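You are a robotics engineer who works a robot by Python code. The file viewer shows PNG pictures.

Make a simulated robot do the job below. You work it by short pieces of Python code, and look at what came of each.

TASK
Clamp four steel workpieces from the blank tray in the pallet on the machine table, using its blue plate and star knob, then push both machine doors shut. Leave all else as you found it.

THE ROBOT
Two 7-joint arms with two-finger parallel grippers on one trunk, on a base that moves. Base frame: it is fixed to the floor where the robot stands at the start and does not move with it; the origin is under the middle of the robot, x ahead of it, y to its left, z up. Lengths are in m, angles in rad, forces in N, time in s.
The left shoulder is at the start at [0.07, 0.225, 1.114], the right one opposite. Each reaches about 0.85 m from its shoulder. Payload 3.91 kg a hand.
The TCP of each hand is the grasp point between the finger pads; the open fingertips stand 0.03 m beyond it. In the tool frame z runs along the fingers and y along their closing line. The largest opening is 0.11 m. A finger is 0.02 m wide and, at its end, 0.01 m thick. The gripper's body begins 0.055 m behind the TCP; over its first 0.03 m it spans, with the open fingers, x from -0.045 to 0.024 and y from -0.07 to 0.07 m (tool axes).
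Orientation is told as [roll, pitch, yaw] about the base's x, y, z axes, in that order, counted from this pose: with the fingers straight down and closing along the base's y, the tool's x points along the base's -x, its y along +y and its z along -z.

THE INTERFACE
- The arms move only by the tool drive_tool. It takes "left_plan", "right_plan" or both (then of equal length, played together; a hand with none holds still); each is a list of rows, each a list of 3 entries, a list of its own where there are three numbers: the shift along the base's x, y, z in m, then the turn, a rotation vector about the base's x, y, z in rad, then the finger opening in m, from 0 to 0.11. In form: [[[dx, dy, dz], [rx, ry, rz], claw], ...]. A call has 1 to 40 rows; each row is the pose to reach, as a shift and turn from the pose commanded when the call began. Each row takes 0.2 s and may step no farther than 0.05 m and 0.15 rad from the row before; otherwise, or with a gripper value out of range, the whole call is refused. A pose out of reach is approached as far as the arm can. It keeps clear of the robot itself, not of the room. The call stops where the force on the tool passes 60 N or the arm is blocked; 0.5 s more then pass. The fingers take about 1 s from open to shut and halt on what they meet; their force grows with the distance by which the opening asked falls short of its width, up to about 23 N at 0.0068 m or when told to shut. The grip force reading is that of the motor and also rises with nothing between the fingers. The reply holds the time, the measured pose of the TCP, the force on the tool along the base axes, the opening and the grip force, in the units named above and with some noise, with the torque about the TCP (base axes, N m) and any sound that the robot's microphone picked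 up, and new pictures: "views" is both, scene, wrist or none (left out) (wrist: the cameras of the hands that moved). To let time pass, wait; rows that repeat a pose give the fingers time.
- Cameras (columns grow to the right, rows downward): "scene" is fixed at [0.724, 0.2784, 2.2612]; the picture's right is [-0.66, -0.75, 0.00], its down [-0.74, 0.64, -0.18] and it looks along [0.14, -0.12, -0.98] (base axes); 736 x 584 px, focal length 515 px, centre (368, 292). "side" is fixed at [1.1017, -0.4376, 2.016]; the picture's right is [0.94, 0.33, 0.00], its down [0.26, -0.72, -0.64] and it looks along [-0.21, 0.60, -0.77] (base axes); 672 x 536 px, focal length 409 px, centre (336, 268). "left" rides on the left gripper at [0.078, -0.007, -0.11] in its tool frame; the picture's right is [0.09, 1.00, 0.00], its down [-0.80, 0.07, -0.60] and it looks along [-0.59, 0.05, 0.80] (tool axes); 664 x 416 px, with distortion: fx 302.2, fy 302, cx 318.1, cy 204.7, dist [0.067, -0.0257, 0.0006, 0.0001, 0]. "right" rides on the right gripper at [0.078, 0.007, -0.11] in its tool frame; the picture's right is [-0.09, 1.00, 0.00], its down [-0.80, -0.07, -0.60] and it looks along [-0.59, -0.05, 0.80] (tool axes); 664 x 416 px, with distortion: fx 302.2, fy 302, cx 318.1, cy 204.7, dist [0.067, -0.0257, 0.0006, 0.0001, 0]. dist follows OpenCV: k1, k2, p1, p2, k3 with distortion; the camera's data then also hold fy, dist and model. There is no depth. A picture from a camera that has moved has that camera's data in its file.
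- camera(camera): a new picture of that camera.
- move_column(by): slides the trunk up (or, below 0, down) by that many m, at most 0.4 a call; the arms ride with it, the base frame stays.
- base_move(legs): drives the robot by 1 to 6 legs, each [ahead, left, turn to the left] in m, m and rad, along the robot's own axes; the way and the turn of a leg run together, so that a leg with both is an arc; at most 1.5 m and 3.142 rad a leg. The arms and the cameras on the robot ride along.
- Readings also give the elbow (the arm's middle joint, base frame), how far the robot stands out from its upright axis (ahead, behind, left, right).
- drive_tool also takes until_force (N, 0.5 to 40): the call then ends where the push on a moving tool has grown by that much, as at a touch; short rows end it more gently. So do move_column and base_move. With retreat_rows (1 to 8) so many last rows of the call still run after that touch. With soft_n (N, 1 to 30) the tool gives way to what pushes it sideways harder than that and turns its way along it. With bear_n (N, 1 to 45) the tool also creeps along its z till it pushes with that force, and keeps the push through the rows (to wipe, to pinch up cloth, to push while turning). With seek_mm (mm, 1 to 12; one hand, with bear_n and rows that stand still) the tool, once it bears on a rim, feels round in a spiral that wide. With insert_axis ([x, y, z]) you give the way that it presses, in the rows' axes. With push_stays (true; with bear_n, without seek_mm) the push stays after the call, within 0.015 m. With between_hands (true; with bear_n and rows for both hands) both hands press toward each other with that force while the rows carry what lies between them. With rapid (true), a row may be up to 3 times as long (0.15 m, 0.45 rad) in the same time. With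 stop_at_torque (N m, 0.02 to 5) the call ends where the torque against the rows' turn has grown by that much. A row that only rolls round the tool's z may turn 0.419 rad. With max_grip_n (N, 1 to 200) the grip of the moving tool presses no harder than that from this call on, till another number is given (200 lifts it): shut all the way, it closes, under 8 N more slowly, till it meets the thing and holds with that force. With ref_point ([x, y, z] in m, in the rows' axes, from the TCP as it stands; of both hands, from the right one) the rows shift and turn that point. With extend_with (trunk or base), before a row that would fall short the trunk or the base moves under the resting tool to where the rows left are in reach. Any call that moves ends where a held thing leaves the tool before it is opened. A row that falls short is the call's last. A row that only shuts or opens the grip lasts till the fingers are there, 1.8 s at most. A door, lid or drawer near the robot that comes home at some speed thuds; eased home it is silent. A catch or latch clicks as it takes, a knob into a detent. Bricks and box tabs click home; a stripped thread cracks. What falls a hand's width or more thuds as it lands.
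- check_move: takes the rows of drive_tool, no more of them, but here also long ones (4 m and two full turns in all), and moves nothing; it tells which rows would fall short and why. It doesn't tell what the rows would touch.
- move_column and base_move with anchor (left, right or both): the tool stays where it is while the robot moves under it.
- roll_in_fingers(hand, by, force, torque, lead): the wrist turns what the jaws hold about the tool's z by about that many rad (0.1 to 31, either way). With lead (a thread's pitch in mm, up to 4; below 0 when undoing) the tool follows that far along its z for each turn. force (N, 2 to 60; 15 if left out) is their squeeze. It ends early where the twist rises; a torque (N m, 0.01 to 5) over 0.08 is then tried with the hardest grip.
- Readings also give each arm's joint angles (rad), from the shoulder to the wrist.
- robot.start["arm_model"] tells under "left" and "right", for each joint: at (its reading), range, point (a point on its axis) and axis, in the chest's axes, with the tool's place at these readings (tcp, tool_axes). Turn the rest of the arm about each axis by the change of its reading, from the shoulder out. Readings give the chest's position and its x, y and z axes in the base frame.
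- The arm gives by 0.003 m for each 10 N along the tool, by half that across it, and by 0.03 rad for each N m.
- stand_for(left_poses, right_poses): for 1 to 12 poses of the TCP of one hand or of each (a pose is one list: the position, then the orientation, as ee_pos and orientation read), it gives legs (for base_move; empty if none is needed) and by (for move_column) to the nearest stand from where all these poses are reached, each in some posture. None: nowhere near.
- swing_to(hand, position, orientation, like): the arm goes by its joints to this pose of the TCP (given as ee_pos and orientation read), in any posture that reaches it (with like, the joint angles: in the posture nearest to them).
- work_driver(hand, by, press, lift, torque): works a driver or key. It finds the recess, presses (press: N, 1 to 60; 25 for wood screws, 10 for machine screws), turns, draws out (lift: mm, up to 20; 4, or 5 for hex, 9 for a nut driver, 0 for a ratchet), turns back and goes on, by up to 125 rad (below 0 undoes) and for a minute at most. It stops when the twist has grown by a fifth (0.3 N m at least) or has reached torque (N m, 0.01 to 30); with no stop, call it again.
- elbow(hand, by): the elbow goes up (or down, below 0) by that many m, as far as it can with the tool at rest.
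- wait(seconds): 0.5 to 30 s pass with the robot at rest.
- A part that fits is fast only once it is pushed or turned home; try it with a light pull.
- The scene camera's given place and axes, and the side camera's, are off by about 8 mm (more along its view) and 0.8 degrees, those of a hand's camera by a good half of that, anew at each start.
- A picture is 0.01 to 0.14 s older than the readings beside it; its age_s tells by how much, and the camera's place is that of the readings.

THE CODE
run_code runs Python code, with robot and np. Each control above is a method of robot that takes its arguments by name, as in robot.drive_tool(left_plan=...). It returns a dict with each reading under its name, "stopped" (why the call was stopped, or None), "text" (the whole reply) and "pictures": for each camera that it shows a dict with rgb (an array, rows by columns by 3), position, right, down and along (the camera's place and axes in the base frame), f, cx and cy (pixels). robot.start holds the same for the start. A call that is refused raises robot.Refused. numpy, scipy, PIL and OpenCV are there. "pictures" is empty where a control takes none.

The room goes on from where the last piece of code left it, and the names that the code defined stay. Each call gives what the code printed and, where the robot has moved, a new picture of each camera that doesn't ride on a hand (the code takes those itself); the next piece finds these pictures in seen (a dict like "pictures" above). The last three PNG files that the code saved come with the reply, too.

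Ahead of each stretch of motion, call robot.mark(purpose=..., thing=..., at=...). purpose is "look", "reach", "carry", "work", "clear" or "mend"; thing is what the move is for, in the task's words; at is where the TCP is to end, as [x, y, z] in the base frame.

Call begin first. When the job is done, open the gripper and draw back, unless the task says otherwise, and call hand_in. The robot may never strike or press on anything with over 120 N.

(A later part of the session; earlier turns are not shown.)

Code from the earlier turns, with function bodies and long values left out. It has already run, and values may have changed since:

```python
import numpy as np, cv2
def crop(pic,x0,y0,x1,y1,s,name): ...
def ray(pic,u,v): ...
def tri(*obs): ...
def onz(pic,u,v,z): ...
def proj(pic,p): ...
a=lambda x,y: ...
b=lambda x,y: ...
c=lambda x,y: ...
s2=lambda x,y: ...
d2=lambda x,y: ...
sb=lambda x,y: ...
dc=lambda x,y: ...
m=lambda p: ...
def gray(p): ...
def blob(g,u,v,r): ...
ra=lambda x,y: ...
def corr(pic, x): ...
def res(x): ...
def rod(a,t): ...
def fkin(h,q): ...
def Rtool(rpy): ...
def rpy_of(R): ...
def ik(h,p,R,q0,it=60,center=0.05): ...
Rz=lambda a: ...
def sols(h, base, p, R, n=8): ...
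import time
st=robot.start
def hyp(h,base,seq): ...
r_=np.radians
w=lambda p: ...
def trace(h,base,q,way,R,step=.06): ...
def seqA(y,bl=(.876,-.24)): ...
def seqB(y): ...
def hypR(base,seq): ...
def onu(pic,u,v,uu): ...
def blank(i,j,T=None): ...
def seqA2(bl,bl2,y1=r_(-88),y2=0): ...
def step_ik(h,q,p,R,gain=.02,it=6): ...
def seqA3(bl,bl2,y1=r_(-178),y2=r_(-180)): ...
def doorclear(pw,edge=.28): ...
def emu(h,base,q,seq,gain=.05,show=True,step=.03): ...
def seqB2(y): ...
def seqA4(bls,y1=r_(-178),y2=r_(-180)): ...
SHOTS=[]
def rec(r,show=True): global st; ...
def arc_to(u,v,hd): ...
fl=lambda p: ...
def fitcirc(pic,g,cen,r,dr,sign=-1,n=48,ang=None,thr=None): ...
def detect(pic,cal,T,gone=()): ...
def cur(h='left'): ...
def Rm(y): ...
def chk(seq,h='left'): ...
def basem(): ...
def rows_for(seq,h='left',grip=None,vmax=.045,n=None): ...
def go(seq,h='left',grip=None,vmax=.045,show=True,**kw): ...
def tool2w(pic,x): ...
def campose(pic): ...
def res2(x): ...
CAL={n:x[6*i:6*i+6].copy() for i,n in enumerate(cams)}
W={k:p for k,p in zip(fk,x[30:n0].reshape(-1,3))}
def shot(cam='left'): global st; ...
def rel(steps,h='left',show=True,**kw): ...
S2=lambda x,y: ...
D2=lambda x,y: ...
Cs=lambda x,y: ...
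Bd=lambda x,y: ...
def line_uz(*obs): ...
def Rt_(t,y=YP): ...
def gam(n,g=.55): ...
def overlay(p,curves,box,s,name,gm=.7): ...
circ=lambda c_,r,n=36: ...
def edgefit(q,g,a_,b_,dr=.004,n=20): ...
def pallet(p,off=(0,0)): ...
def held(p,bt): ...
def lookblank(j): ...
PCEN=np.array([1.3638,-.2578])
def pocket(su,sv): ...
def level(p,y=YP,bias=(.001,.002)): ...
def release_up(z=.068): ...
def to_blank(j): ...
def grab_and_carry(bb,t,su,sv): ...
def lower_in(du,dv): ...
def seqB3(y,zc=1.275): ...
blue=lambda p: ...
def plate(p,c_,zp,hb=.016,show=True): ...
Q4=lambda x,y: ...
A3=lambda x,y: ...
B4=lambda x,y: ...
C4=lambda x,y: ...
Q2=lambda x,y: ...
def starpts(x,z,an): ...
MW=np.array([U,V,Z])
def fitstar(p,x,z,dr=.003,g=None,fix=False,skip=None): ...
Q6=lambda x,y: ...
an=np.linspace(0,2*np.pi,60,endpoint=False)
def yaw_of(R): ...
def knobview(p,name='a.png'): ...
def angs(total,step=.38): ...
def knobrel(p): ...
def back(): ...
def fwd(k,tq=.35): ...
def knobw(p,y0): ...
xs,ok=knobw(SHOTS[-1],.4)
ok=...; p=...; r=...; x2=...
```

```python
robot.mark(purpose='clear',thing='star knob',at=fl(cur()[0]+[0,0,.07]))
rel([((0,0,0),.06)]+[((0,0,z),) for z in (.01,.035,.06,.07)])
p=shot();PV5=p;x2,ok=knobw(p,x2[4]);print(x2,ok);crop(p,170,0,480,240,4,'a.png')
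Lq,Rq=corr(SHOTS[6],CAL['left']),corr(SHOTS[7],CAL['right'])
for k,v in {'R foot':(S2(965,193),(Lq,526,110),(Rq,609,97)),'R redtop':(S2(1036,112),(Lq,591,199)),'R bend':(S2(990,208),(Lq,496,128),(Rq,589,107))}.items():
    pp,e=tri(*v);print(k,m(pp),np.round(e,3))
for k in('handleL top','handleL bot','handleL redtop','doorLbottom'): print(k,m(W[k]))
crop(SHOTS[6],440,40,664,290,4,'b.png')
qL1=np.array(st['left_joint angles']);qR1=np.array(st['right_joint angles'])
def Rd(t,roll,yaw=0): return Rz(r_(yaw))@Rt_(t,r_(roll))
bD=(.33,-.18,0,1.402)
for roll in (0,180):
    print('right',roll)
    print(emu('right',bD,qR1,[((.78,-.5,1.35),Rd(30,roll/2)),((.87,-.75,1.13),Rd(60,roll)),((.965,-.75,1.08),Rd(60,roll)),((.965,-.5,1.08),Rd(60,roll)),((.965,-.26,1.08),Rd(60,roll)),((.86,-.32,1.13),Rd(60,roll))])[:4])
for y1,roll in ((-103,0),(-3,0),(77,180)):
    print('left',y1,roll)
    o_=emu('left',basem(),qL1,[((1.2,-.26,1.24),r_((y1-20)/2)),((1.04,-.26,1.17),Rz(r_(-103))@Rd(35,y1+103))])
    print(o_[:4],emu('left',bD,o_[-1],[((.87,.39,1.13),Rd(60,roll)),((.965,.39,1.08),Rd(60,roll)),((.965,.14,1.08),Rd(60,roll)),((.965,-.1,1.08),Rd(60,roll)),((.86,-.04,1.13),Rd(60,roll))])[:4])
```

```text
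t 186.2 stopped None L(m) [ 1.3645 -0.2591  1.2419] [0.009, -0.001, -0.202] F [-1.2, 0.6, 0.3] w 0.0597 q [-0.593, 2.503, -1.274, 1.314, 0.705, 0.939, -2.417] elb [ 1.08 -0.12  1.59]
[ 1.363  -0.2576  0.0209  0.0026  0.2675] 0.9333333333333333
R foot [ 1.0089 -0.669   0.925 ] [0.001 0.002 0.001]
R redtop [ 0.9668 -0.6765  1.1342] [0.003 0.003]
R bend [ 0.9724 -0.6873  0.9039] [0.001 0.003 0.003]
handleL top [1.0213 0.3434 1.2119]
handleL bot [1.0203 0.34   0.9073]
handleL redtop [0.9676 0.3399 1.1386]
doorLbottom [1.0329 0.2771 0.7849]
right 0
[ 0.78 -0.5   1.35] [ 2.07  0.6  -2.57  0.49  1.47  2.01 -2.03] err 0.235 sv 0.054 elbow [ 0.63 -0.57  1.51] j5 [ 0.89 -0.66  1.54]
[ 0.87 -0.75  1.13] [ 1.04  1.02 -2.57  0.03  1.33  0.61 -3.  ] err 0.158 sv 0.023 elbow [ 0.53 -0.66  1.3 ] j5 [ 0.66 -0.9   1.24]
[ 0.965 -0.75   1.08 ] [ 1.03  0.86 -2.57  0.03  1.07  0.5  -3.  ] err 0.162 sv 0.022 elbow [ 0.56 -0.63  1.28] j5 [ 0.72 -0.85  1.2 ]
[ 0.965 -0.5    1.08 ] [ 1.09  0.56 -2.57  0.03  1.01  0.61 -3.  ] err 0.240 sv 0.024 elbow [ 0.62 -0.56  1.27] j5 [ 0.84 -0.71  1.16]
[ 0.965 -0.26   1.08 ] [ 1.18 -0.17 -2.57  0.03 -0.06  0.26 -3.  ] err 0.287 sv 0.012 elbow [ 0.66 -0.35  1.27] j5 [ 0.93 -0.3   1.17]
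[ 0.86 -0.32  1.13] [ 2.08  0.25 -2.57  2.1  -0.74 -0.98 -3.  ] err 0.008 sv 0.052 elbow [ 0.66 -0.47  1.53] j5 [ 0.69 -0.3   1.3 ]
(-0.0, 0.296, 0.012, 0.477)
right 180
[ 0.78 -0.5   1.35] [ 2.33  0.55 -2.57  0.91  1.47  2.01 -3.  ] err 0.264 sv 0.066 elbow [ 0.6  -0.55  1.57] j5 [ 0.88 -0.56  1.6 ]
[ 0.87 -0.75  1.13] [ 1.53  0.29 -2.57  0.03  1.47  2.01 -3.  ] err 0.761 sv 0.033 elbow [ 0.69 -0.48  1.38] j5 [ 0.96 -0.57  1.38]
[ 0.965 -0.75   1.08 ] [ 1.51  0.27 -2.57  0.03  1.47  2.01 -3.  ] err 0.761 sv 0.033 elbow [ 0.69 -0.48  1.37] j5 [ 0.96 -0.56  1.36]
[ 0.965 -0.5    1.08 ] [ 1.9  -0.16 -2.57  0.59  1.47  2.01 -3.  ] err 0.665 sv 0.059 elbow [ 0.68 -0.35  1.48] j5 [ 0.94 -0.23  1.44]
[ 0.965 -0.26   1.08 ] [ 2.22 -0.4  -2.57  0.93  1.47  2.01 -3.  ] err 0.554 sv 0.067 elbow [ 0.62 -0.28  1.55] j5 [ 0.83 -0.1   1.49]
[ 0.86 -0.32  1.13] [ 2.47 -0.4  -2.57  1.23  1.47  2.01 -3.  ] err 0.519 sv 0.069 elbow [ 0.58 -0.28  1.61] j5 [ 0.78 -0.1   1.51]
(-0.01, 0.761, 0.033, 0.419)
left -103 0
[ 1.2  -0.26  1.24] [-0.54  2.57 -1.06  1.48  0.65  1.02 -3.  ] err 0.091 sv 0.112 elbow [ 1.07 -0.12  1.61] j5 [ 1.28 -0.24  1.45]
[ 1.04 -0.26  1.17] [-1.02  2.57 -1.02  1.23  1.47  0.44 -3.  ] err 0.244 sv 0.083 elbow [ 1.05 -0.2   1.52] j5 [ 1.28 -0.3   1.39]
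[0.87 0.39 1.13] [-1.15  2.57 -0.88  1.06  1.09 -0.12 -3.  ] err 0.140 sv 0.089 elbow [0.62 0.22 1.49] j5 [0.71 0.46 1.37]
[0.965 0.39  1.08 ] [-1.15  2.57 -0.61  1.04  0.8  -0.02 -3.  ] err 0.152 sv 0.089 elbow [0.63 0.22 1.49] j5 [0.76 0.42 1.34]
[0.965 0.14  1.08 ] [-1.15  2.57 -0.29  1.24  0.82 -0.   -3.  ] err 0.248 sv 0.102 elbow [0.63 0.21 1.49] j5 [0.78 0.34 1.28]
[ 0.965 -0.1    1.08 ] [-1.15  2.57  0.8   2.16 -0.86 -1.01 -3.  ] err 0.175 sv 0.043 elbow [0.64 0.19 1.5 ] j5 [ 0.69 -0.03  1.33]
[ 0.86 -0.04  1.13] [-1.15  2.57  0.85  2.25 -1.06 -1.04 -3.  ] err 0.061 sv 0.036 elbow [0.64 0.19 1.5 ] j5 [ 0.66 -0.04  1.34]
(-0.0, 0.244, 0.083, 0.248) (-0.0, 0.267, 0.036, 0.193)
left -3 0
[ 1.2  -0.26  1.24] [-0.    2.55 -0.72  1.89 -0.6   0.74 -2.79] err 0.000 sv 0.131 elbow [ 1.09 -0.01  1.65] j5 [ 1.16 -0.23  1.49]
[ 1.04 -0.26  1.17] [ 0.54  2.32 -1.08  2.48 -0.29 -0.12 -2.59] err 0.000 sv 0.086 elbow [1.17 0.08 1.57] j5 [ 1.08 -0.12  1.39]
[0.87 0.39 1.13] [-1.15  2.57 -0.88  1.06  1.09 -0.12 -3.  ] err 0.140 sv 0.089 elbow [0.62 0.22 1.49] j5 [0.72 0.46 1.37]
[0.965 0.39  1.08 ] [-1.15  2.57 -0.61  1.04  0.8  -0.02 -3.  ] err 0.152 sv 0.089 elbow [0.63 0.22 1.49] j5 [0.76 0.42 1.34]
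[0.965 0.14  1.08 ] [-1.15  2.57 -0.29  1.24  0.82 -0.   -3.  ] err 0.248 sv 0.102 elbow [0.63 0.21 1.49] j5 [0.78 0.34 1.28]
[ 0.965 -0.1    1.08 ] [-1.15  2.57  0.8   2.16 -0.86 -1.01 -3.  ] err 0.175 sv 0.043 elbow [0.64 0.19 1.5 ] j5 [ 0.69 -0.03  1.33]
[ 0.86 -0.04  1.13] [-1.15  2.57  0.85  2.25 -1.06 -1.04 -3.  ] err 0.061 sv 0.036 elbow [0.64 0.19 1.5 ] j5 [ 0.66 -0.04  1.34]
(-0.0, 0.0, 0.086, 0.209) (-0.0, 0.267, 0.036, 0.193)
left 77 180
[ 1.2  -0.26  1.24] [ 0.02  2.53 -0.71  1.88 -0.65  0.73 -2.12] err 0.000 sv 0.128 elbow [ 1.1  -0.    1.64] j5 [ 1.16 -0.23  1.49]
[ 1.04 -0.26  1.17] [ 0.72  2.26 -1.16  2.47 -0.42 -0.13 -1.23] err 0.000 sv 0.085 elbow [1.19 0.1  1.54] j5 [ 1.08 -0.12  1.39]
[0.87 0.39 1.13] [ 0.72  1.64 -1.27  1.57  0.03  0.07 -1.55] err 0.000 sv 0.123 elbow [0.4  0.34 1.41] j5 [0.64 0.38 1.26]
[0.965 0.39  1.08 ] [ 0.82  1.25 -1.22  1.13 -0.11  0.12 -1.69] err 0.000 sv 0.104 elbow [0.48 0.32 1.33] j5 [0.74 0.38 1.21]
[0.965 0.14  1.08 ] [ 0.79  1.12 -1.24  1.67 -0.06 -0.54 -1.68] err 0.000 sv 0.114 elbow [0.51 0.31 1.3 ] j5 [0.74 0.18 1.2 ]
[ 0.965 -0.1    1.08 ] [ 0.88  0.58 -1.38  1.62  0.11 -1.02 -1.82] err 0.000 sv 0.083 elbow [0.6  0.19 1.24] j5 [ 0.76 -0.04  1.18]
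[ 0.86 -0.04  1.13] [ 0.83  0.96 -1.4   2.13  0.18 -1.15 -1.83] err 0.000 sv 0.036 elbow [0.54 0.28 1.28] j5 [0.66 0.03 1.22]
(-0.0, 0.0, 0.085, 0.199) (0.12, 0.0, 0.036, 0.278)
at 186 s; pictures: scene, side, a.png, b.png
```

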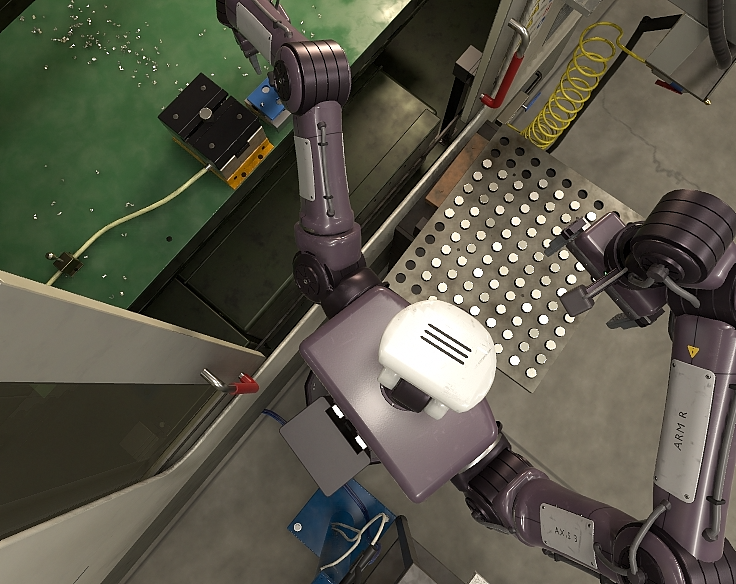

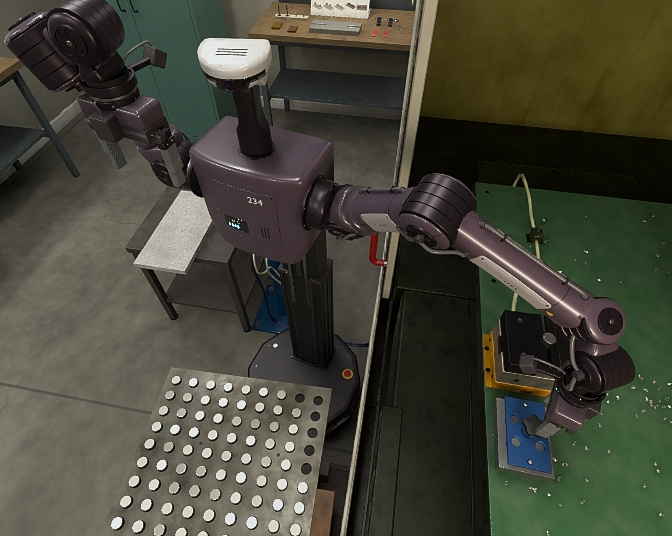

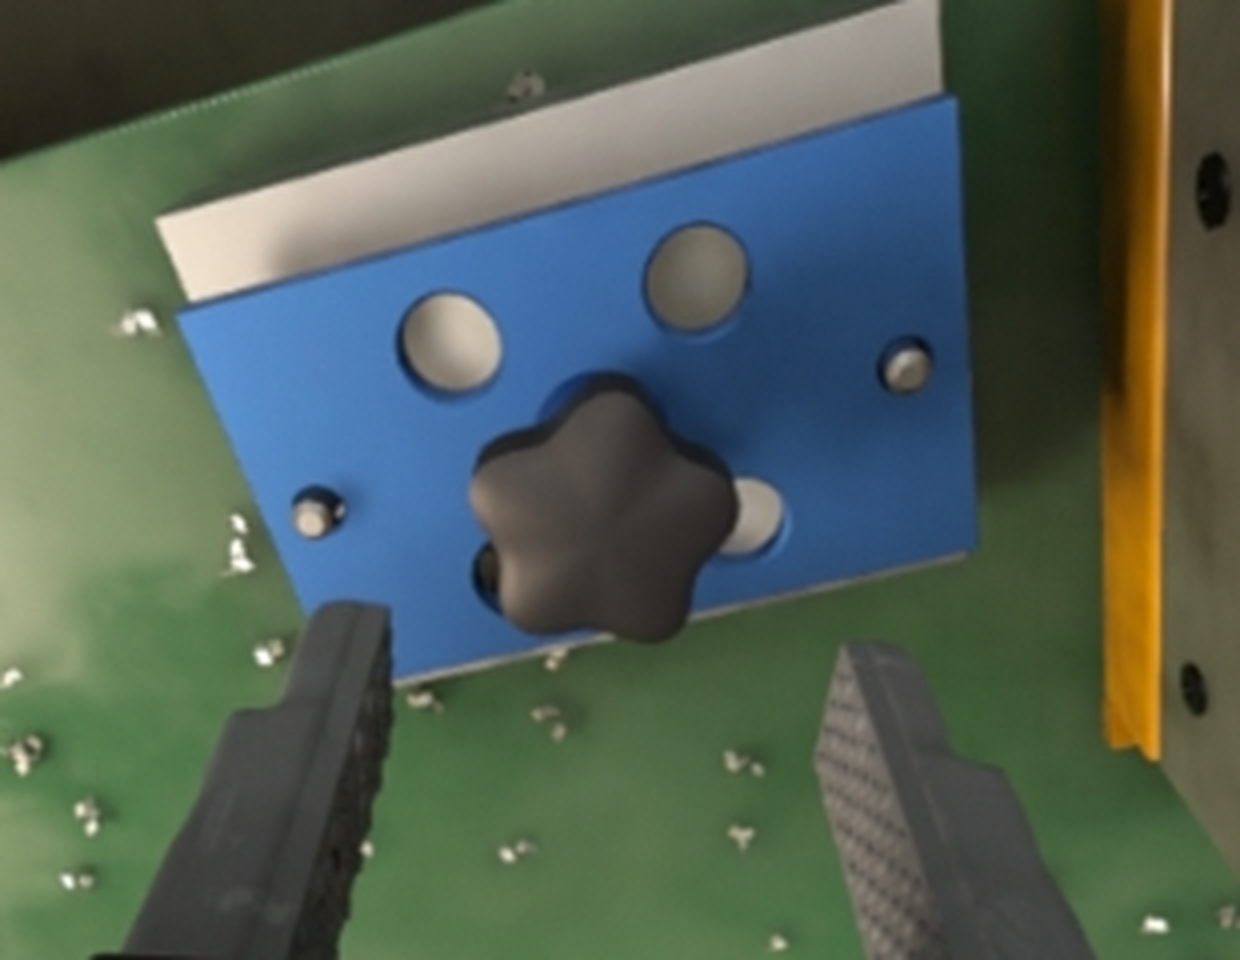

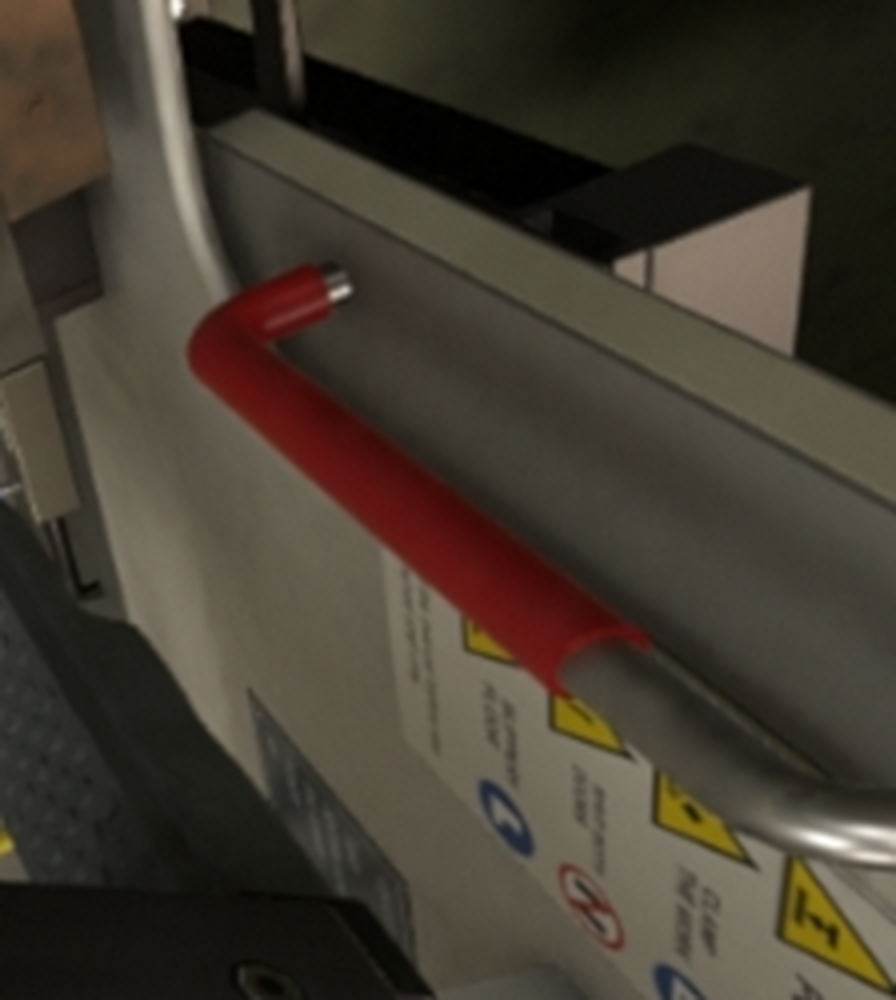

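```python
L4=lambda x,y:(Lq,440+x/4-.5,40+y/4-.5)
print('wall edge',onu(*L4(225,285),1.0),onu(*L4(820,770),1.0),'door edge',onu(*L4(215,130),1.018),onu(*L4(890,490),1.018))
print('pendant?',[ (m(tri(S2(*xy),(Lq,581,293))[0]),tri(S2(*xy),(Lq,581,293))[1][0]) for xy in((1292,126),(1368,27))])
def colclear(b):
    pts_=np.array([[x_,y_,0] for x_ in np.linspace(-.23,-.05,6) for y_ in np.linspace(-.1,.1,6)])@Rz(b[2]).T+[b[0],b[1],0]
    poly=np.array([(.383,-.118),(.9075,-.099),(.93,-.75),(.41,-.77)],np.float32)*1000
    return min(-cv2.pointPolygonTest(poly,(float(p_[0]*1000),float(p_[1]*1000)),True) for p_ in pts_)/1000
ZH=1.1
def seqL(y0=10,y1=0): return [((.88,.1,1.17),Rd(45,180,0)),((.87,.36,1.14),Rd(60,180,y0)),((.965,.385,ZH),Rd(60,180,y0)),((.965,-.085,ZH),Rd(60,180,y1)),((.86,-.07,1.13),Rd(60,180,y1))]
def seqR(y0=-15,y1=0): return [((.86,-.68,1.13),Rd(60,180,y0)),((.955,-.725,ZH),Rd(60,180,y0)),((.96,-.25,ZH),Rd(60,180,y1)),((.85,-.28,1.15),Rd(60,180,y1))]
t0=time.time()
for b in [(u_,v_,r_(hd),1.402) for u_,v_ in((.27,-.17),(.33,-.12),(.38,-.08),(.42,-.05)) for hd in(-60,-75,-90)]:
    hp=Rz(b[2])@fkin('left',qL1)[0]+[b[0],b[1],b[3]]
    pre=[((.95,-.15,1.2),Rd(20,100))]
    print(np.round(b,2),round(colclear(b),3),hp.round(2),'L,R',emu('left',b,qL1,pre+seqL()+seqR(),show=False)[:3],'R,L',emu('left',b,qL1,[((.93,-.4,1.2),Rd(25,100))]+seqR()+seqL(),show=False)[:3])
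print(time.time()-t0)
```

```text
wall edge [ 1.     -0.6978  0.8387] [ 1.     -0.7167  1.1595] door edge [ 1.018  -0.6399  0.8053] [ 1.018  -0.6418  1.1458]
pendant? [(array([ 0.7858, -0.568 ,  1.3616]), 0.088839677822405), (array([ 0.7996, -0.6636,  1.3466]), 0.12221405829444248)]
[ 0.27 -0.17 -1.05  1.4 ] 0.066 [ 1.03 -0.04  1.25] L,R (-0.0, 0.013, 0.005) R,L (-0.0, 0.164, 0.027)
[ 0.27 -0.17 -1.31  1.4 ] 0.037 [ 1.03 -0.24  1.25] L,R (-0.0, 0.382, 0.007) R,L (-0.0, 0.087, 0.024)
[ 0.27 -0.17 -1.57  1.4 ] 0.013 [ 0.99 -0.43  1.25] L,R (-0.0, 0.222, 0.018) R,L (-0.0, 0.236, 0.007)
[ 0.33 -0.12 -1.05  1.4 ] 0.076 [1.09 0.01 1.25] L,R (-0.0, 0.348, 0.004) R,L (-0.0, 0.2, 0.008)
[ 0.33 -0.12 -1.31  1.4 ] 0.062 [ 1.09 -0.19  1.25] L,R (-0.0, 0.135, 0.008) R,L (-0.0, 0.116, 0.009)
[ 0.33 -0.12 -1.57  1.4 ] 0.046 [ 1.05 -0.38  1.25] L,R (-0.0, 0.414, 0.003) R,L (-0.0, 0.053, 0.007)
[ 0.38 -0.08 -1.05  1.4 ] 0.084 [1.14 0.05 1.25] L,R (-0.0, 0.368, 0.006) R,L (-0.0, 0.232, 0.005)
[ 0.38 -0.08 -1.31  1.4 ] 0.088 [ 1.14 -0.15  1.25] L,R (-0.0, 0.301, 0.007) R,L (-0.0, 0.145, 0.008)
[ 0.38 -0.08 -1.57  1.4 ] 0.084 [ 1.1  -0.34  1.25] L,R (-0.0, 0.227, 0.01) R,L (-0.0, 0.075, 0.01)
[ 0.42 -0.05 -1.05  1.4 ] 0.091 [1.18 0.08 1.25] L,R (-0.0, 0.387, 0.003) R,L (-0.0, 0.262, 0.013)
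[ 0.42 -0.05 -1.31  1.4 ] 0.106 [ 1.18 -0.12  1.25] L,R (-0.0, 0.128, 0.01) R,L (-0.0, 0.17, 0.008)
[ 0.42 -0.05 -1.57  1.4 ] 0.113 [ 1.14 -0.31  1.25] L,R (-0.0, 0.257, 0.021) R,L (-0.0, 0.095, 0.014)
6.248409032821655
at 186 s; pictures: none, as the robot has not moved
```

```python
def handat(b,q): return (Rz(b[2])@fkin('left',q)[0]+[b[0],b[1],b[3]]).round(2)
def sR(t=60,y0=-15): return [((.87,-.70,1.13),Rd(t,180,y0)),((.955,-.725,ZH),Rd(t,180,y0)),((.96,-.25,ZH),Rd(t,180,0)),((.85,-.28,1.15),Rd(t,180,0))]
def sL(t=60,y0=10): return [((.87,.37,1.14),Rd(t,180,y0)),((.965,.385,ZH),Rd(t,180,y0)),((.965,-.085,ZH),Rd(t,180,0)),((.88,-.06,1.13),Rd(t,180,0))]
for u_,v_ in((.36,-.07),(.40,-.06),(.44,-.03)):
    for hd in(-100,-108):
        b=(u_,v_,r_(hd),1.402);o_=emu('left',b,qL1,[((.9,-.52,1.2),Rd(25,80))]+sR(),show=False)
        print('A',u_,v_,hd,round(colclear(b),2),handat(b,qL1),o_[:3],[(h2,round(colclear((u_,v_,r_(h2))),2),handat((u_,v_,r_(h2),1.402),o_[-1]).tolist(),emu('left',(u_,v_,r_(h2),1.402),o_[-1],sL(),show=False)[:3]) for h2 in(-55,-42)])
b=(.38,-.07,r_(-104),1.402);o_=emu('left',b,qL1,[((.9,-.52,1.2),Rd(25,80))]+sR());print(o_[:3])
print(emu('left',(.38,-.07,r_(-45),1.402),o_[-1],sL())[:3])
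```

```text
A 0.36 -0.07 -100 0.08 [ 1.02 -0.46  1.25] (-0.0, 0.051, 0.037) [(-55, 0.1, [0.86, 0.13, 1.14], (-0.0, 0.105, 0.008)), (-42, 0.1, [0.8, 0.24, 1.14], (-0.0, 0.119, 0.013))]
A 0.36 -0.07 -108 0.06 [ 0.96 -0.54  1.25] (-0.0, 0.028, 0.033) [(-55, 0.1, [0.83, 0.2, 1.14], (-0.0, 0.105, 0.008)), (-42, 0.1, [0.76, 0.3, 1.14], (-0.0, 0.015, 0.009))]
A 0.4 -0.06 -100 0.09 [ 1.06 -0.45  1.25] (-0.0, 0.053, 0.039) [(-55, 0.09, [0.89, 0.1, 1.14], (-0.0, 0.079, 0.014)), (-42, 0.08, [0.84, 0.21, 1.14], (-0.0, 0.092, 0.011))]
A 0.4 -0.06 -108 0.07 [ 1.   -0.53  1.25] (-0.0, 0.031, 0.034) [(-55, 0.09, [0.86, 0.17, 1.13], (-0.0, 0.079, 0.012)), (-42, 0.08, [0.8, 0.27, 1.13], (-0.0, 0.092, 0.008))]
A 0.44 -0.03 -100 0.11 [ 1.1  -0.42  1.25] (-0.0, 0.069, 0.054) [(-55, 0.09, [0.93, 0.09, 1.14], (-0.0, 0.048, 0.016)), (-42, 0.07, [0.89, 0.19, 1.14], (-0.0, 0.06, 0.008))]
A 0.44 -0.03 -108 0.1 [ 1.04 -0.5   1.25] (-0.0, 0.047, 0.042) [(-55, 0.09, [0.9, 0.14, 1.13], (-0.0, 0.048, 0.019)), (-42, 0.07, [0.85, 0.24, 1.13], (-0.0, 0.06, 0.016))]
[ 0.9  -0.52  1.2 ] [-0.15  2.38 -0.52  1.88 -0.94  0.22 -1.19] err 0.000 sv 0.114 elbow [ 0.78 -0.29  1.61] j5 [ 0.78 -0.51  1.43]
[ 0.87 -0.7   1.13] [-1.15  2.57  0.11  1.34 -1.1  -0.22  0.7 ] err 0.004 sv 0.110 elbow [ 0.68 -0.46  1.49] j5 [ 0.65 -0.65  1.28]
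[ 0.955 -0.725  1.1  ] [-1.15  2.45 -0.04  1.22 -0.85 -0.21  0.55] err 0.037 sv 0.101 elbow [ 0.71 -0.45  1.48] j5 [ 0.75 -0.64  1.28]
[ 0.96 -0.25  1.1 ] [-0.66  2.13 -0.87  2.28 -1.   -0.98  1.27] err 0.000 sv 0.041 elbow [ 0.81 -0.35  1.51] j5 [ 0.77 -0.31  1.23]
[ 0.85 -0.28  1.15] [-1.07  2.41 -0.19  2.51 -1.47 -0.56  1.94] err 0.022 sv 0.055 elbow [ 0.73 -0.43  1.49] j5 [ 0.63 -0.33  1.24]
(-0.0, 0.037, 0.034)
[0.87 0.37 1.14] [-1.15  2.   -0.93  2.09 -1.47 -2.01  1.84] err 0.037 sv 0.074 elbow [0.86 0.17 1.44] j5 [0.73 0.26 1.2 ]
[0.965 0.385 1.1  ] [-1.15  1.95 -0.83  1.94 -1.47 -2.01  1.8 ] err 0.103 sv 0.070 elbow [0.85 0.18 1.43] j5 [0.76 0.26 1.17]
[ 0.965 -0.085  1.1  ] [-1.15  1.71  0.37  2.27  0.09 -1.4  -1.04] err 0.009 sv 0.014 elbow [0.83 0.21 1.41] j5 [ 0.81 -0.01  1.23]
[ 0.88 -0.06  1.13] [-0.97  2.15 -0.13  2.51  0.72 -1.65 -1.12] err 0.002 sv 0.057 elbow [0.87 0.12 1.48] j5 [0.74 0.01 1.25]
(-0.0, 0.103, 0.014)
at 186 s; pictures: none, as the robot has not moved
```

```python
ZH=1.115
def sR(t,y0,y1): return [((.885,-.705,1.15),Rd(t,180,y0)),((.957,-.722,ZH),Rd(t,180,y0)),((.96,-.25,ZH),Rd(t,180,y1)),((.88,-.275,1.15),Rd(t,180,y1))]
def sL(t,y0,y1): return [((.885,.375,1.15),Rd(t,180,y0)),((.962,.383,ZH),Rd(t,180,y0)),((.962,-.1,ZH),Rd(t,180,y1)),((.88,-.075,1.15),Rd(t,180,y1))]
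t0=time.time();out=[]
for u_,v_ in((.3,-.08),(.36,-.04),(.42,-.04),(.46,0)):
  for hd in(-115,-130,-145):
    for t in(48,58):
        b=(u_,v_,r_(hd),1.402);o_=emu('left',b,qL1,[((.88,-.56,1.2),Rd(25,70))]+sR(t,-18,0),show=False,step=.04)
        print('R',u_,v_,hd,t,round(colclear(b),2),handat(b,qL1),o_[:3])
for u_,v_ in((.3,-.08),(.36,-.04),(.42,-.04),(.3,.05)):
  for hd in(-70,-50,-30):
    for t in(48,58):
        b=(u_,v_,r_(hd),1.402);o_=emu('left',b,qL1,[((.88,.15,1.2),Rd(25,100))]+sL(t,15,-10),show=False,step=.04)
        print('L',u_,v_,hd,t,round(colclear(b),2),handat(b,qL1),o_[:3])
print(time.time()-t0)
```

```text
R 0.3 -0.08 -115 48 0.04 [ 0.84 -0.62  1.25] (-0.0, 0.0, 0.019)
R 0.3 -0.08 -115 58 0.04 [ 0.84 -0.62  1.25] (-0.0, 0.0, 0.039)
R 0.3 -0.08 -130 48 0.01 [ 0.68 -0.75  1.25] (0.0, 0.0, 0.069)
R 0.3 -0.08 -130 58 0.01 [ 0.68 -0.75  1.25] (0.0, 0.0, 0.052)
R 0.3 -0.08 -145 48 -0.01 [ 0.5  -0.82  1.25] (-0.0, 0.096, 0.059)
R 0.3 -0.08 -145 58 -0.01 [ 0.5  -0.82  1.25] (-0.0, 0.0, 0.065)
R 0.36 -0.04 -115 48 0.08 [ 0.9  -0.58  1.25] (-0.0, 0.0, 0.043)
R 0.36 -0.04 -115 58 0.08 [ 0.9  -0.58  1.25] (-0.0, 0.003, 0.039)
R 0.36 -0.04 -130 48 0.05 [ 0.74 -0.71  1.25] (-0.0, 0.0, 0.056)
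R 0.36 -0.04 -130 58 0.05 [ 0.74 -0.71  1.25] (-0.0, 0.0, 0.038)
R 0.36 -0.04 -145 48 0.02 [ 0.56 -0.78  1.25] (-0.0, 0.052, 0.073)
R 0.36 -0.04 -145 58 0.02 [ 0.56 -0.78  1.25] (-0.0, 0.0, 0.052)
R 0.42 -0.04 -115 48 0.08 [ 0.96 -0.58  1.25] (-0.0, 0.026, 0.036)
R 0.42 -0.04 -115 58 0.08 [ 0.96 -0.58  1.25] (-0.0, 0.021, 0.034)
R 0.42 -0.04 -130 48 0.05 [ 0.8  -0.71  1.25] (-0.0, 0.015, 0.039)
R 0.42 -0.04 -130 58 0.05 [ 0.8  -0.71  1.25] (-0.0, 0.005, 0.019)
R 0.42 -0.04 -145 48 0.02 [ 0.62 -0.78  1.25] (-0.0, 0.038, 0.05)
R 0.42 -0.04 -145 58 0.02 [ 0.62 -0.78  1.25] (-0.0, 0.002, 0.032)
R 0.46 0 -115 48 0.11 [ 1.   -0.54  1.25] (-0.0, 0.029, 0.046)
R 0.46 0 -115 58 0.11 [ 1.   -0.54  1.25] (-0.0, 0.024, 0.042)
R 0.46 0 -130 48 0.09 [ 0.84 -0.67  1.25] (-0.0, 0.021, 0.03)
R 0.46 0 -130 58 0.09 [ 0.84 -0.67  1.25] (-0.0, 0.017, 0.024)
R 0.46 0 -145 48 0.06 [ 0.66 -0.74  1.25] (-0.0, 0.002, 0.044)
R 0.46 0 -145 58 0.06 [ 0.66 -0.74  1.25] (-0.0, 0.0, 0.033)
L 0.3 -0.08 -70 48 0.11 [ 1.07 -0.08  1.25] (-0.0, 0.134, 0.044)
L 0.3 -0.08 -70 58 0.11 [ 1.07 -0.08  1.25] (-0.0, 0.15, 0.035)
L 0.3 -0.08 -50 48 0.13 [1.02 0.18 1.25] (-0.0, 0.07, 0.032)
L 0.3 -0.08 -50 58 0.13 [1.02 0.18 1.25] (-0.0, 0.1, 0.023)
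L 0.3 -0.08 -30 48 0.14 [0.89 0.41 1.25] (-0.0, 0.0, 0.044)
L 0.3 -0.08 -30 58 0.14 [0.89 0.41 1.25] (-0.0, 0.0, 0.023)
L 0.36 -0.04 -70 48 0.13 [ 1.13 -0.04  1.25] (-0.0, 0.197, 0.012)
L 0.36 -0.04 -70 58 0.13 [ 1.13 -0.04  1.25] (-0.0, 0.204, 0.015)
L 0.36 -0.04 -50 48 0.13 [1.08 0.22 1.25] (-0.0, 0.123, 0.022)
L 0.36 -0.04 -50 58 0.13 [1.08 0.22 1.25] (-0.0, 0.154, 0.005)
L 0.36 -0.04 -30 48 0.11 [0.95 0.45 1.25] (-0.0, 0.0, 0.043)
L 0.36 -0.04 -30 58 0.11 [0.95 0.45 1.25] (-0.0, 0.0, 0.021)
L 0.42 -0.04 -70 48 0.11 [ 1.19 -0.04  1.25] (-0.0, 0.174, 0.006)
L 0.42 -0.04 -70 58 0.11 [ 1.19 -0.04  1.25] (-0.0, 0.177, 0.017)
L 0.42 -0.04 -50 48 0.09 [1.14 0.22 1.25] (-0.0, 0.143, 0.019)
L 0.42 -0.04 -50 58 0.09 [1.14 0.22 1.25] (-0.0, 0.145, 0.004)
L 0.42 -0.04 -30 48 0.06 [1.01 0.45 1.25] (-0.0, 0.018, 0.026)
L 0.42 -0.04 -30 58 0.06 [1.01 0.45 1.25] (-0.0, 0.02, 0.013)
L 0.3 0.05 -70 48 0.24 [1.07 0.05 1.25] (-0.0, 0.143, 0.038)
L 0.3 0.05 -70 58 0.24 [1.07 0.05 1.25] (-0.0, 0.136, 0.006)
L 0.3 0.05 -50 48 0.23 [1.02 0.31 1.25] (-0.0, 0.002, 0.047)
L 0.3 0.05 -50 58 0.23 [1.02 0.31 1.25] (-0.0, 0.002, 0.021)
L 0.3 0.05 -30 48 0.21 [0.89 0.54 1.25] (-0.0, 0.0, 0.041)
L 0.3 0.05 -30 58 0.21 [0.89 0.54 1.25] (-0.0, 0.0, 0.044)
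5.152654647827148
at 186 s; pictures: none, as the robot has not moved
```

```python
print('coil',[(m(tri(S2(*a_),(Rq,*b_))[0]).round(2),round(tri(S2(*a_),(Rq,*b_))[1][0],3)) for a_,b_ in(((1195,85),(585,222)),((1080,272),(505,152)))])
bR=(.32,-.055,r_(-119),1.402)
sqR=[((.85,-.68,1.2),Rd(25,70))]+sR(52,-18,0)
o_=emu('left',bR,qL1,sqR);print(colclear(bR),handat(bR,qL1),o_[:3]);qE=o_[-1]
for u_,v_ in((.32,-.055),(.3,0),(.33,.05),(.28,.05)):
  for hd in(-55,-45,-35,-25):
        b=(u_,v_,r_(hd),1.402)
        print('L',u_,v_,hd,round(colclear(b),2),handat(b,qE),[emu('left',b,qE,sL(52,y0,-10),show=False,step=.04)[:3] for y0 in(5,18)])
```

```text
coil [(array([ 0.84, -0.92,  1.04]), 0.012), (array([ 0.81, -0.83,  0.71]), 0.017)]
[ 0.85 -0.68  1.2 ] [-0.64  2.44 -0.8   1.33 -0.4   0.65 -1.13] err 0.000 sv 0.105 elbow [ 0.59 -0.44  1.57] j5 [ 0.72 -0.65  1.41]
[ 0.885 -0.705  1.15 ] [-0.5   1.99 -0.37  1.32 -0.93 -0.33  0.2 ] err 0.000 sv 0.063 elbow [ 0.69 -0.42  1.5 ] j5 [ 0.7  -0.65  1.33]
[ 0.957 -0.722  1.115] [-0.89  1.86 -0.08  0.96 -0.77 -0.24  0.01] err 0.000 sv 0.039 elbow [ 0.7  -0.43  1.44] j5 [ 0.77 -0.66  1.29]
[ 0.96  -0.25   1.115] [-0.24  2.16 -1.85  2.09  0.06 -0.71  0.53] err 0.000 sv 0.075 elbow [ 0.7  -0.37  1.55] j5 [ 0.79 -0.27  1.3 ]
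[ 0.88  -0.275  1.15 ] [-0.23  2.4  -1.66  2.38 -0.2  -0.76  0.64] err 0.000 sv 0.052 elbow [ 0.65 -0.37  1.61] j5 [ 0.71 -0.31  1.33]
0.056448752402761315 [ 0.82 -0.64  1.25] (0.02, 0.0, 0.039)
L 0.32 -0.055 -55 0.14 [0.76 0.35 1.15] [(-0.0, 0.0, 0.024), (-0.0, 0.0, 0.024)]
L 0.32 -0.055 -45 0.14 [0.69 0.42 1.15] [(0.11, 0.0, 0.017), (0.11, 0.001, 0.017)]
L 0.32 -0.055 -35 0.14 [0.6  0.48 1.15] [(0.08, 0.0, 0.043), (0.08, 0.0, 0.043)]
L 0.32 -0.055 -25 0.13 [0.5  0.52 1.15] [(-0.0, 0.006, 0.039), (-0.0, 0.006, 0.041)]
L 0.3 0 -55 0.2 [0.74 0.41 1.15] [(0.14, 0.0, 0.018), (0.15, 0.0, 0.009)]
L 0.3 0 -45 0.19 [0.67 0.48 1.15] [(0.07, 0.0, 0.039), (0.09, 0.0, 0.032)]
L 0.3 0 -35 0.19 [0.58 0.53 1.15] [(0.0, 0.0, 0.042), (0.0, 0.0, 0.043)]
L 0.3 0 -25 0.18 [0.48 0.57 1.15] [(-0.0, 0.043, 0.035), (-0.0, 0.043, 0.037)]
L 0.33 0.05 -55 0.22 [0.77 0.46 1.15] [(0.12, 0.0, 0.036), (0.06, 0.0, 0.03)]
L 0.33 0.05 -45 0.21 [0.7  0.53 1.15] [(-0.0, 0.052, 0.007), (0.08, 0.0, 0.037)]
L 0.33 0.05 -35 0.19 [0.61 0.58 1.15] [(-0.0, 0.025, 0.033), (-0.0, 0.025, 0.012)]
L 0.33 0.05 -25 0.17 [0.51 0.62 1.15] [(-0.0, 0.074, 0.028), (-0.0, 0.007, 0.026)]
L 0.28 0.05 -55 0.25 [0.72 0.46 1.15] [(0.13, 0.0, 0.034), (0.13, 0.025, 0.006)]
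L 0.28 0.05 -45 0.24 [0.65 0.53 1.15] [(0.02, 0.0, 0.035), (0.01, 0.0, 0.042)]
L 0.28 0.05 -35 0.23 [0.56 0.58 1.15] [(-0.0, 0.025, 0.038), (-0.0, 0.025, 0.04)]
L 0.28 0.05 -25 0.21 [0.46 0.62 1.15] [(-0.0, 0.08, 0.031), (-0.0, 0.08, 0.034)]
at 186 s; pictures: none, as the robot has not moved
```

```python
bR=(.315,-.05,r_(-117),1.402)
sqR=[((.85,-.66,1.2),Rd(25,70))]+sR(52,-18,0)
print(emu('left',bR,qL1,sqR,show=False)[:3],colclear(bR))
leg=arc_to(*bR[:3]);b0_=basem();dmin=9;cm=9
for f in np.linspace(0,1,21):
    t_=leg[2]*f;d_=Rz(b0_[2]+t_/2)@[leg[0]*f,leg[1]*f,0]*np.sinc(t_/2/np.pi);b=(b0_[0]+d_[0],b0_[1]+d_[1],b0_[2]+t_,1.402)
    dmin=min(dmin,np.hypot(*(handat(b,qL1)[:2]-[1.018,-.64])));cm=min(cm,colclear(b))
print(leg,dmin,cm);assert dmin>.115 and cm>.04
robot.mark(purpose='reach',thing='right machine door',at=fl(w((.957,-.722,ZH))))
r=rec(robot.base_move(legs=[leg]));print(basem())
p=shot();HV0=p;crop(p,0,0,664,416,2,'a.png')
```

```text
(0.0, 0.0, 0.044) 0.06552163923263793
[0.34107004530753654, -0.30426453816374216, -0.2424649336498872] 0.10697663296253064 0.06442583097844726
Traceback (most recent call last):
  File "code76", line 9, in <module>
    print(leg,dmin,cm);assert dmin>.115 and cm>.04
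                              ^^^^^^^^^^^^^^^^^^^^
AssertionError
at 186 s; pictures: none, as the robot has not moved
```

```python
def ride(bT,q):
    leg=arc_to(*bT[:3]);b0_=basem();Hs=[];cm=9
    for f in np.linspace(0,1,31):
        t_=leg[2]*f;d_=Rz(b0_[2]+t_/2)@[leg[0]*f,leg[1]*f,0]*np.sinc(t_/2/np.pi);b=(b0_[0]+d_[0],b0_[1]+d_[1],b0_[2]+t_,1.402)
        Hs.append(handat(b,q));cm=min(cm,colclear(b))
    return leg,np.array(Hs),cm
for u_,v_,hd in((.31,-.06,-110),(.31,-.05,-112),(.29,-.07,-110),(.29,-.06,-113),(.31,-.08,-107)):
    b=(u_,v_,r_(hd),1.402);leg,Hs,cm=ride(b,qL1)
    print(u_,v_,hd,Hs[-1],round(np.hypot(*(Hs[:,:2]-[1.018,-.64]).T).min(),3),round(cm,3),[emu('left',b,qL1,[((.86,-.64,1.2),Rd(25,70))]+sR(t,y0,0),show=False)[:3] for t,y0 in((52,-18),(48,-12),(58,-18))])
```

```text
0.31 -0.06 -110 [ 0.9  -0.56  1.25] 0.129 0.068 [(-0.0, 0.011, 0.052), (-0.0, 0.019, 0.059), (-0.0, 0.015, 0.044)]
0.31 -0.05 -112 [ 0.88 -0.57  1.25] 0.129 0.074 [(-0.0, 0.012, 0.055), (-0.0, 0.021, 0.062), (-0.0, 0.016, 0.047)]
0.29 -0.07 -110 [ 0.88 -0.57  1.25] 0.129 0.059 [(-0.0, 0.006, 0.056), (-0.0, 0.019, 0.064), (-0.0, 0.013, 0.047)]
0.29 -0.06 -113 [ 0.85 -0.59  1.25] 0.124 0.063 [(-0.0, 0.005, 0.054), (-0.0, 0.017, 0.059), (-0.0, 0.012, 0.034)]
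0.31 -0.08 -107 [ 0.93 -0.55  1.25] 0.124 0.054 [(-0.0, 0.003, 0.047), (-0.0, 0.015, 0.054), (-0.0, 0.013, 0.039)]
at 186 s; pictures: none, as the robot has not moved
```

```python
pre=[((1.31,-.27,1.25),r_(50)),((1.23,-.27,1.21),Rd(12,150))]
o1=emu('left',basem(),qL1,pre);q2=o1[-1];print(o1[:4],chk(pre))
leg,Hs,cm=ride(bR,q2);dmin=np.hypot(*(Hs[:,:2]-[1.018,-.64]).T).min();print(Hs[-1],dmin,cm)
o2=emu('left',bR,q2,sR(52,-18,0));print(o2[:3])
assert o1[1]<.002 and o2[1]<.002 and dmin>.14
robot.mark(purpose='reach',thing='right machine door',at=fl(w((.957,-.722,ZH))))
r=go(pre,grip=0.);assert not r['stopped']
r=rec(robot.base_move(legs=[arc_to(*bR[:3])]));print(basem())
p=shot();HV0=p;crop(p,0,0,664,416,2,'a.png')
print(chk(sR(52,-18,0)))
```

```text
[ 1.31 -0.27  1.25] [-0.3   2.56 -0.99  1.54 -0.08  0.96 -1.63] err 0.000 sv 0.125 elbow [ 1.08 -0.07  1.63] j5 [ 1.26 -0.23  1.48]
[ 1.23 -0.27  1.21] [ 0.04  2.32 -0.58  1.84 -0.97  0.4  -0.1 ] err 0.000 sv 0.108 elbow [ 1.14 -0.01  1.6 ] j5 [ 1.15 -0.26  1.46]
(-0.0, 0.0, 0.104, 0.247) every row is in reach
[ 0.71 -0.6   1.21] 0.18260339536821324 0.06442583097844726
[ 0.885 -0.705  1.15 ] [-0.65  2.02 -0.23  1.27 -0.92 -0.3   0.2 ] err 0.000 sv 0.065 elbow [ 0.68 -0.42  1.49] j5 [ 0.7  -0.65  1.33]
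[ 0.957 -0.722  1.115] [-1.08  1.96 -0.    0.91 -0.74 -0.15  0.09] err 0.000 sv 0.050 elbow [ 0.68 -0.43  1.44] j5 [ 0.77 -0.66  1.29]
[ 0.96  -0.25   1.115] [-0.25  2.19 -1.77  2.09 -0.   -0.69  0.53] err 0.000 sv 0.076 elbow [ 0.7  -0.36  1.56] j5 [ 0.79 -0.27  1.3 ]
[ 0.88  -0.275  1.15 ] [-0.22  2.42 -1.58  2.38 -0.28 -0.74  0.66] err 0.000 sv 0.054 elbow [ 0.65 -0.35  1.61] j5 [ 0.71 -0.31  1.33]
(0.07, 0.0, 0.047)
t 191.4 stopped None L(m) [ 1.2297 -0.2694  1.2093] [-0.115, 0.18, 2.769] F [-0.7, 0.4, 0.3] w 0.0003 q [0.124, 2.244, -0.56, 1.836, -1.1, 0.347, -0.15] elb [1.16 0.   1.58]
t 194.7 stopped None L(m) [ 0.7116 -0.5951  1.2096] [-0.114, 0.179, 2.515] F [-1.0, 0.6, 0.4] w 0.0003 q [0.122, 2.244, -0.56, 1.838, -1.1, 0.347, -0.152] elb [ 0.71 -0.31  1.58]
(np.float64(0.32514319131779684), np.float64(-0.04840697408099956), np.float64(-2.0495702911834783), np.float64(1.4021))
every row is in reach
at 195 s; pictures: scene, side, a.png
```

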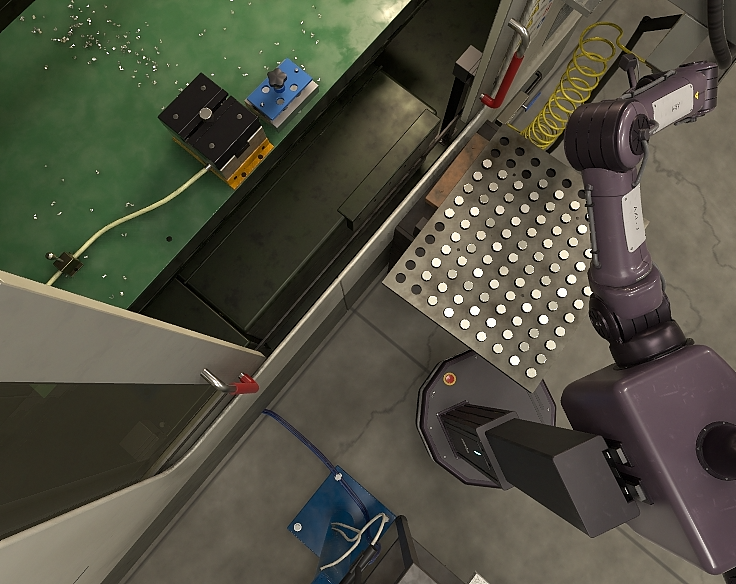

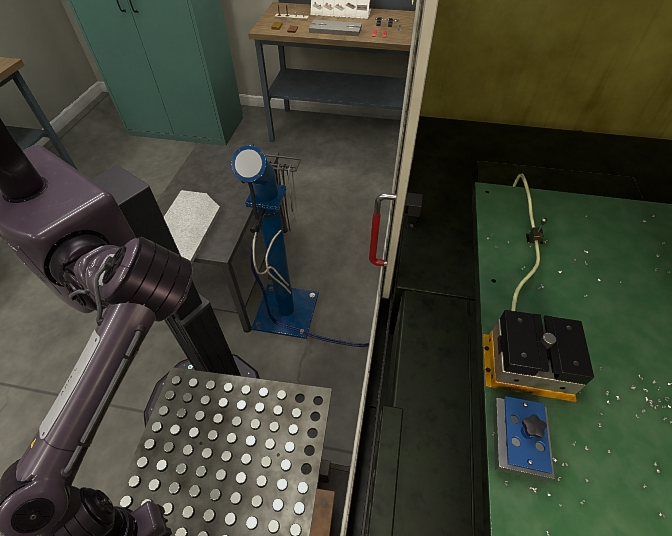

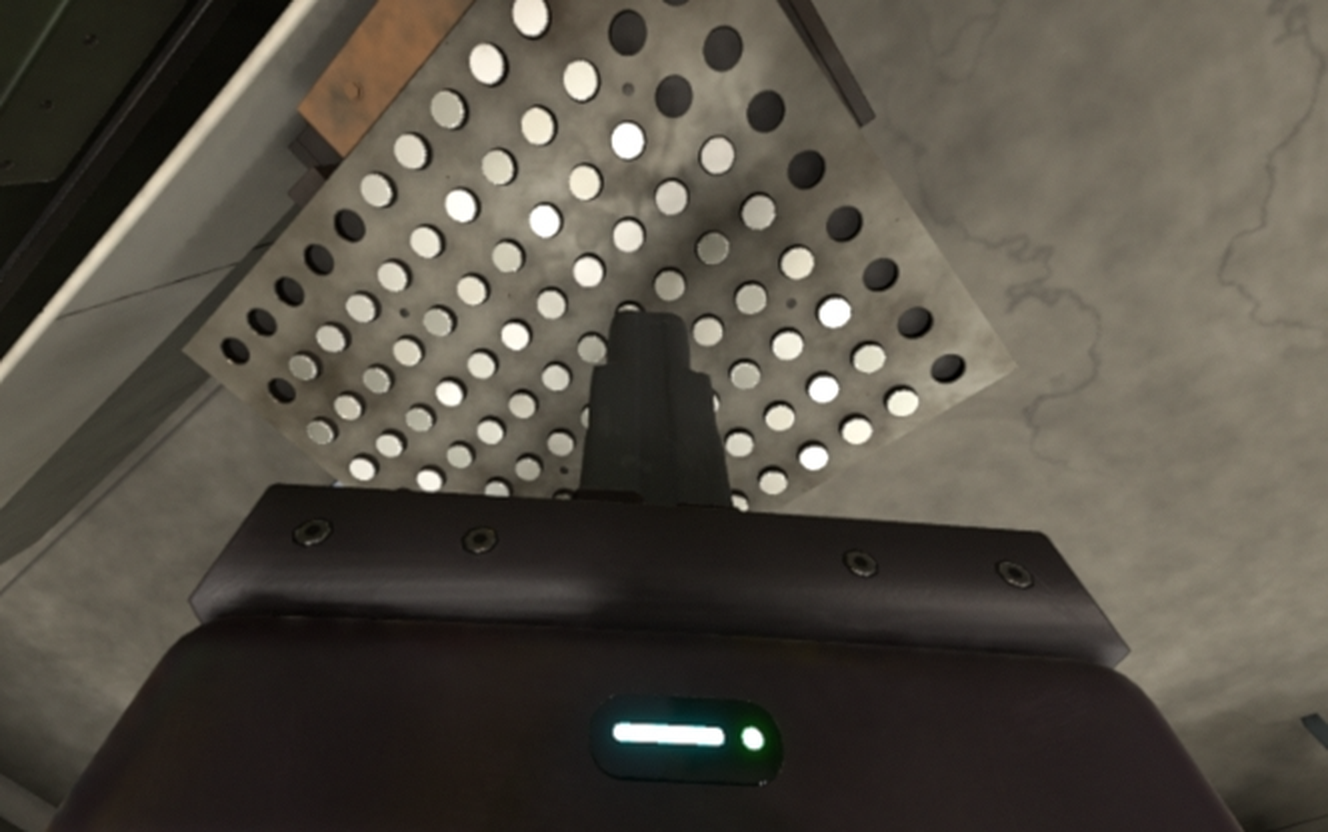

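```python
r=go([((.895,-.712,1.15),Rd(52,180,-18))])
p=shot();HV1=p
line=lambda a_,b_:np.linspace(w(a_),w(b_),25)
overlay(p,[(line((.964,-.68,.92),(.964,-.68,1.14)),(0,255,255)),(line((1.0,-.715,.9),(1.0,-.715,1.14)),(255,255,0)),(line((1.018,-.64,.8),(1.018,-.64,1.14)),(0,255,0))],np.array((0,0,664,416)),2,'a.png',.8)
```

```text
t 196.7 stopped None L(m) [ 0.8947 -0.7116  1.1519] [-0.002, 0.905, 2.99] F [-0.3, -0.9, -0.2] w 0.0003 q [-0.627, 1.977, -0.178, 1.241, -0.967, -0.337, 0.141] elb [ 0.7  -0.41  1.49]
at 197 s; pictures: scene, side, a.png
```

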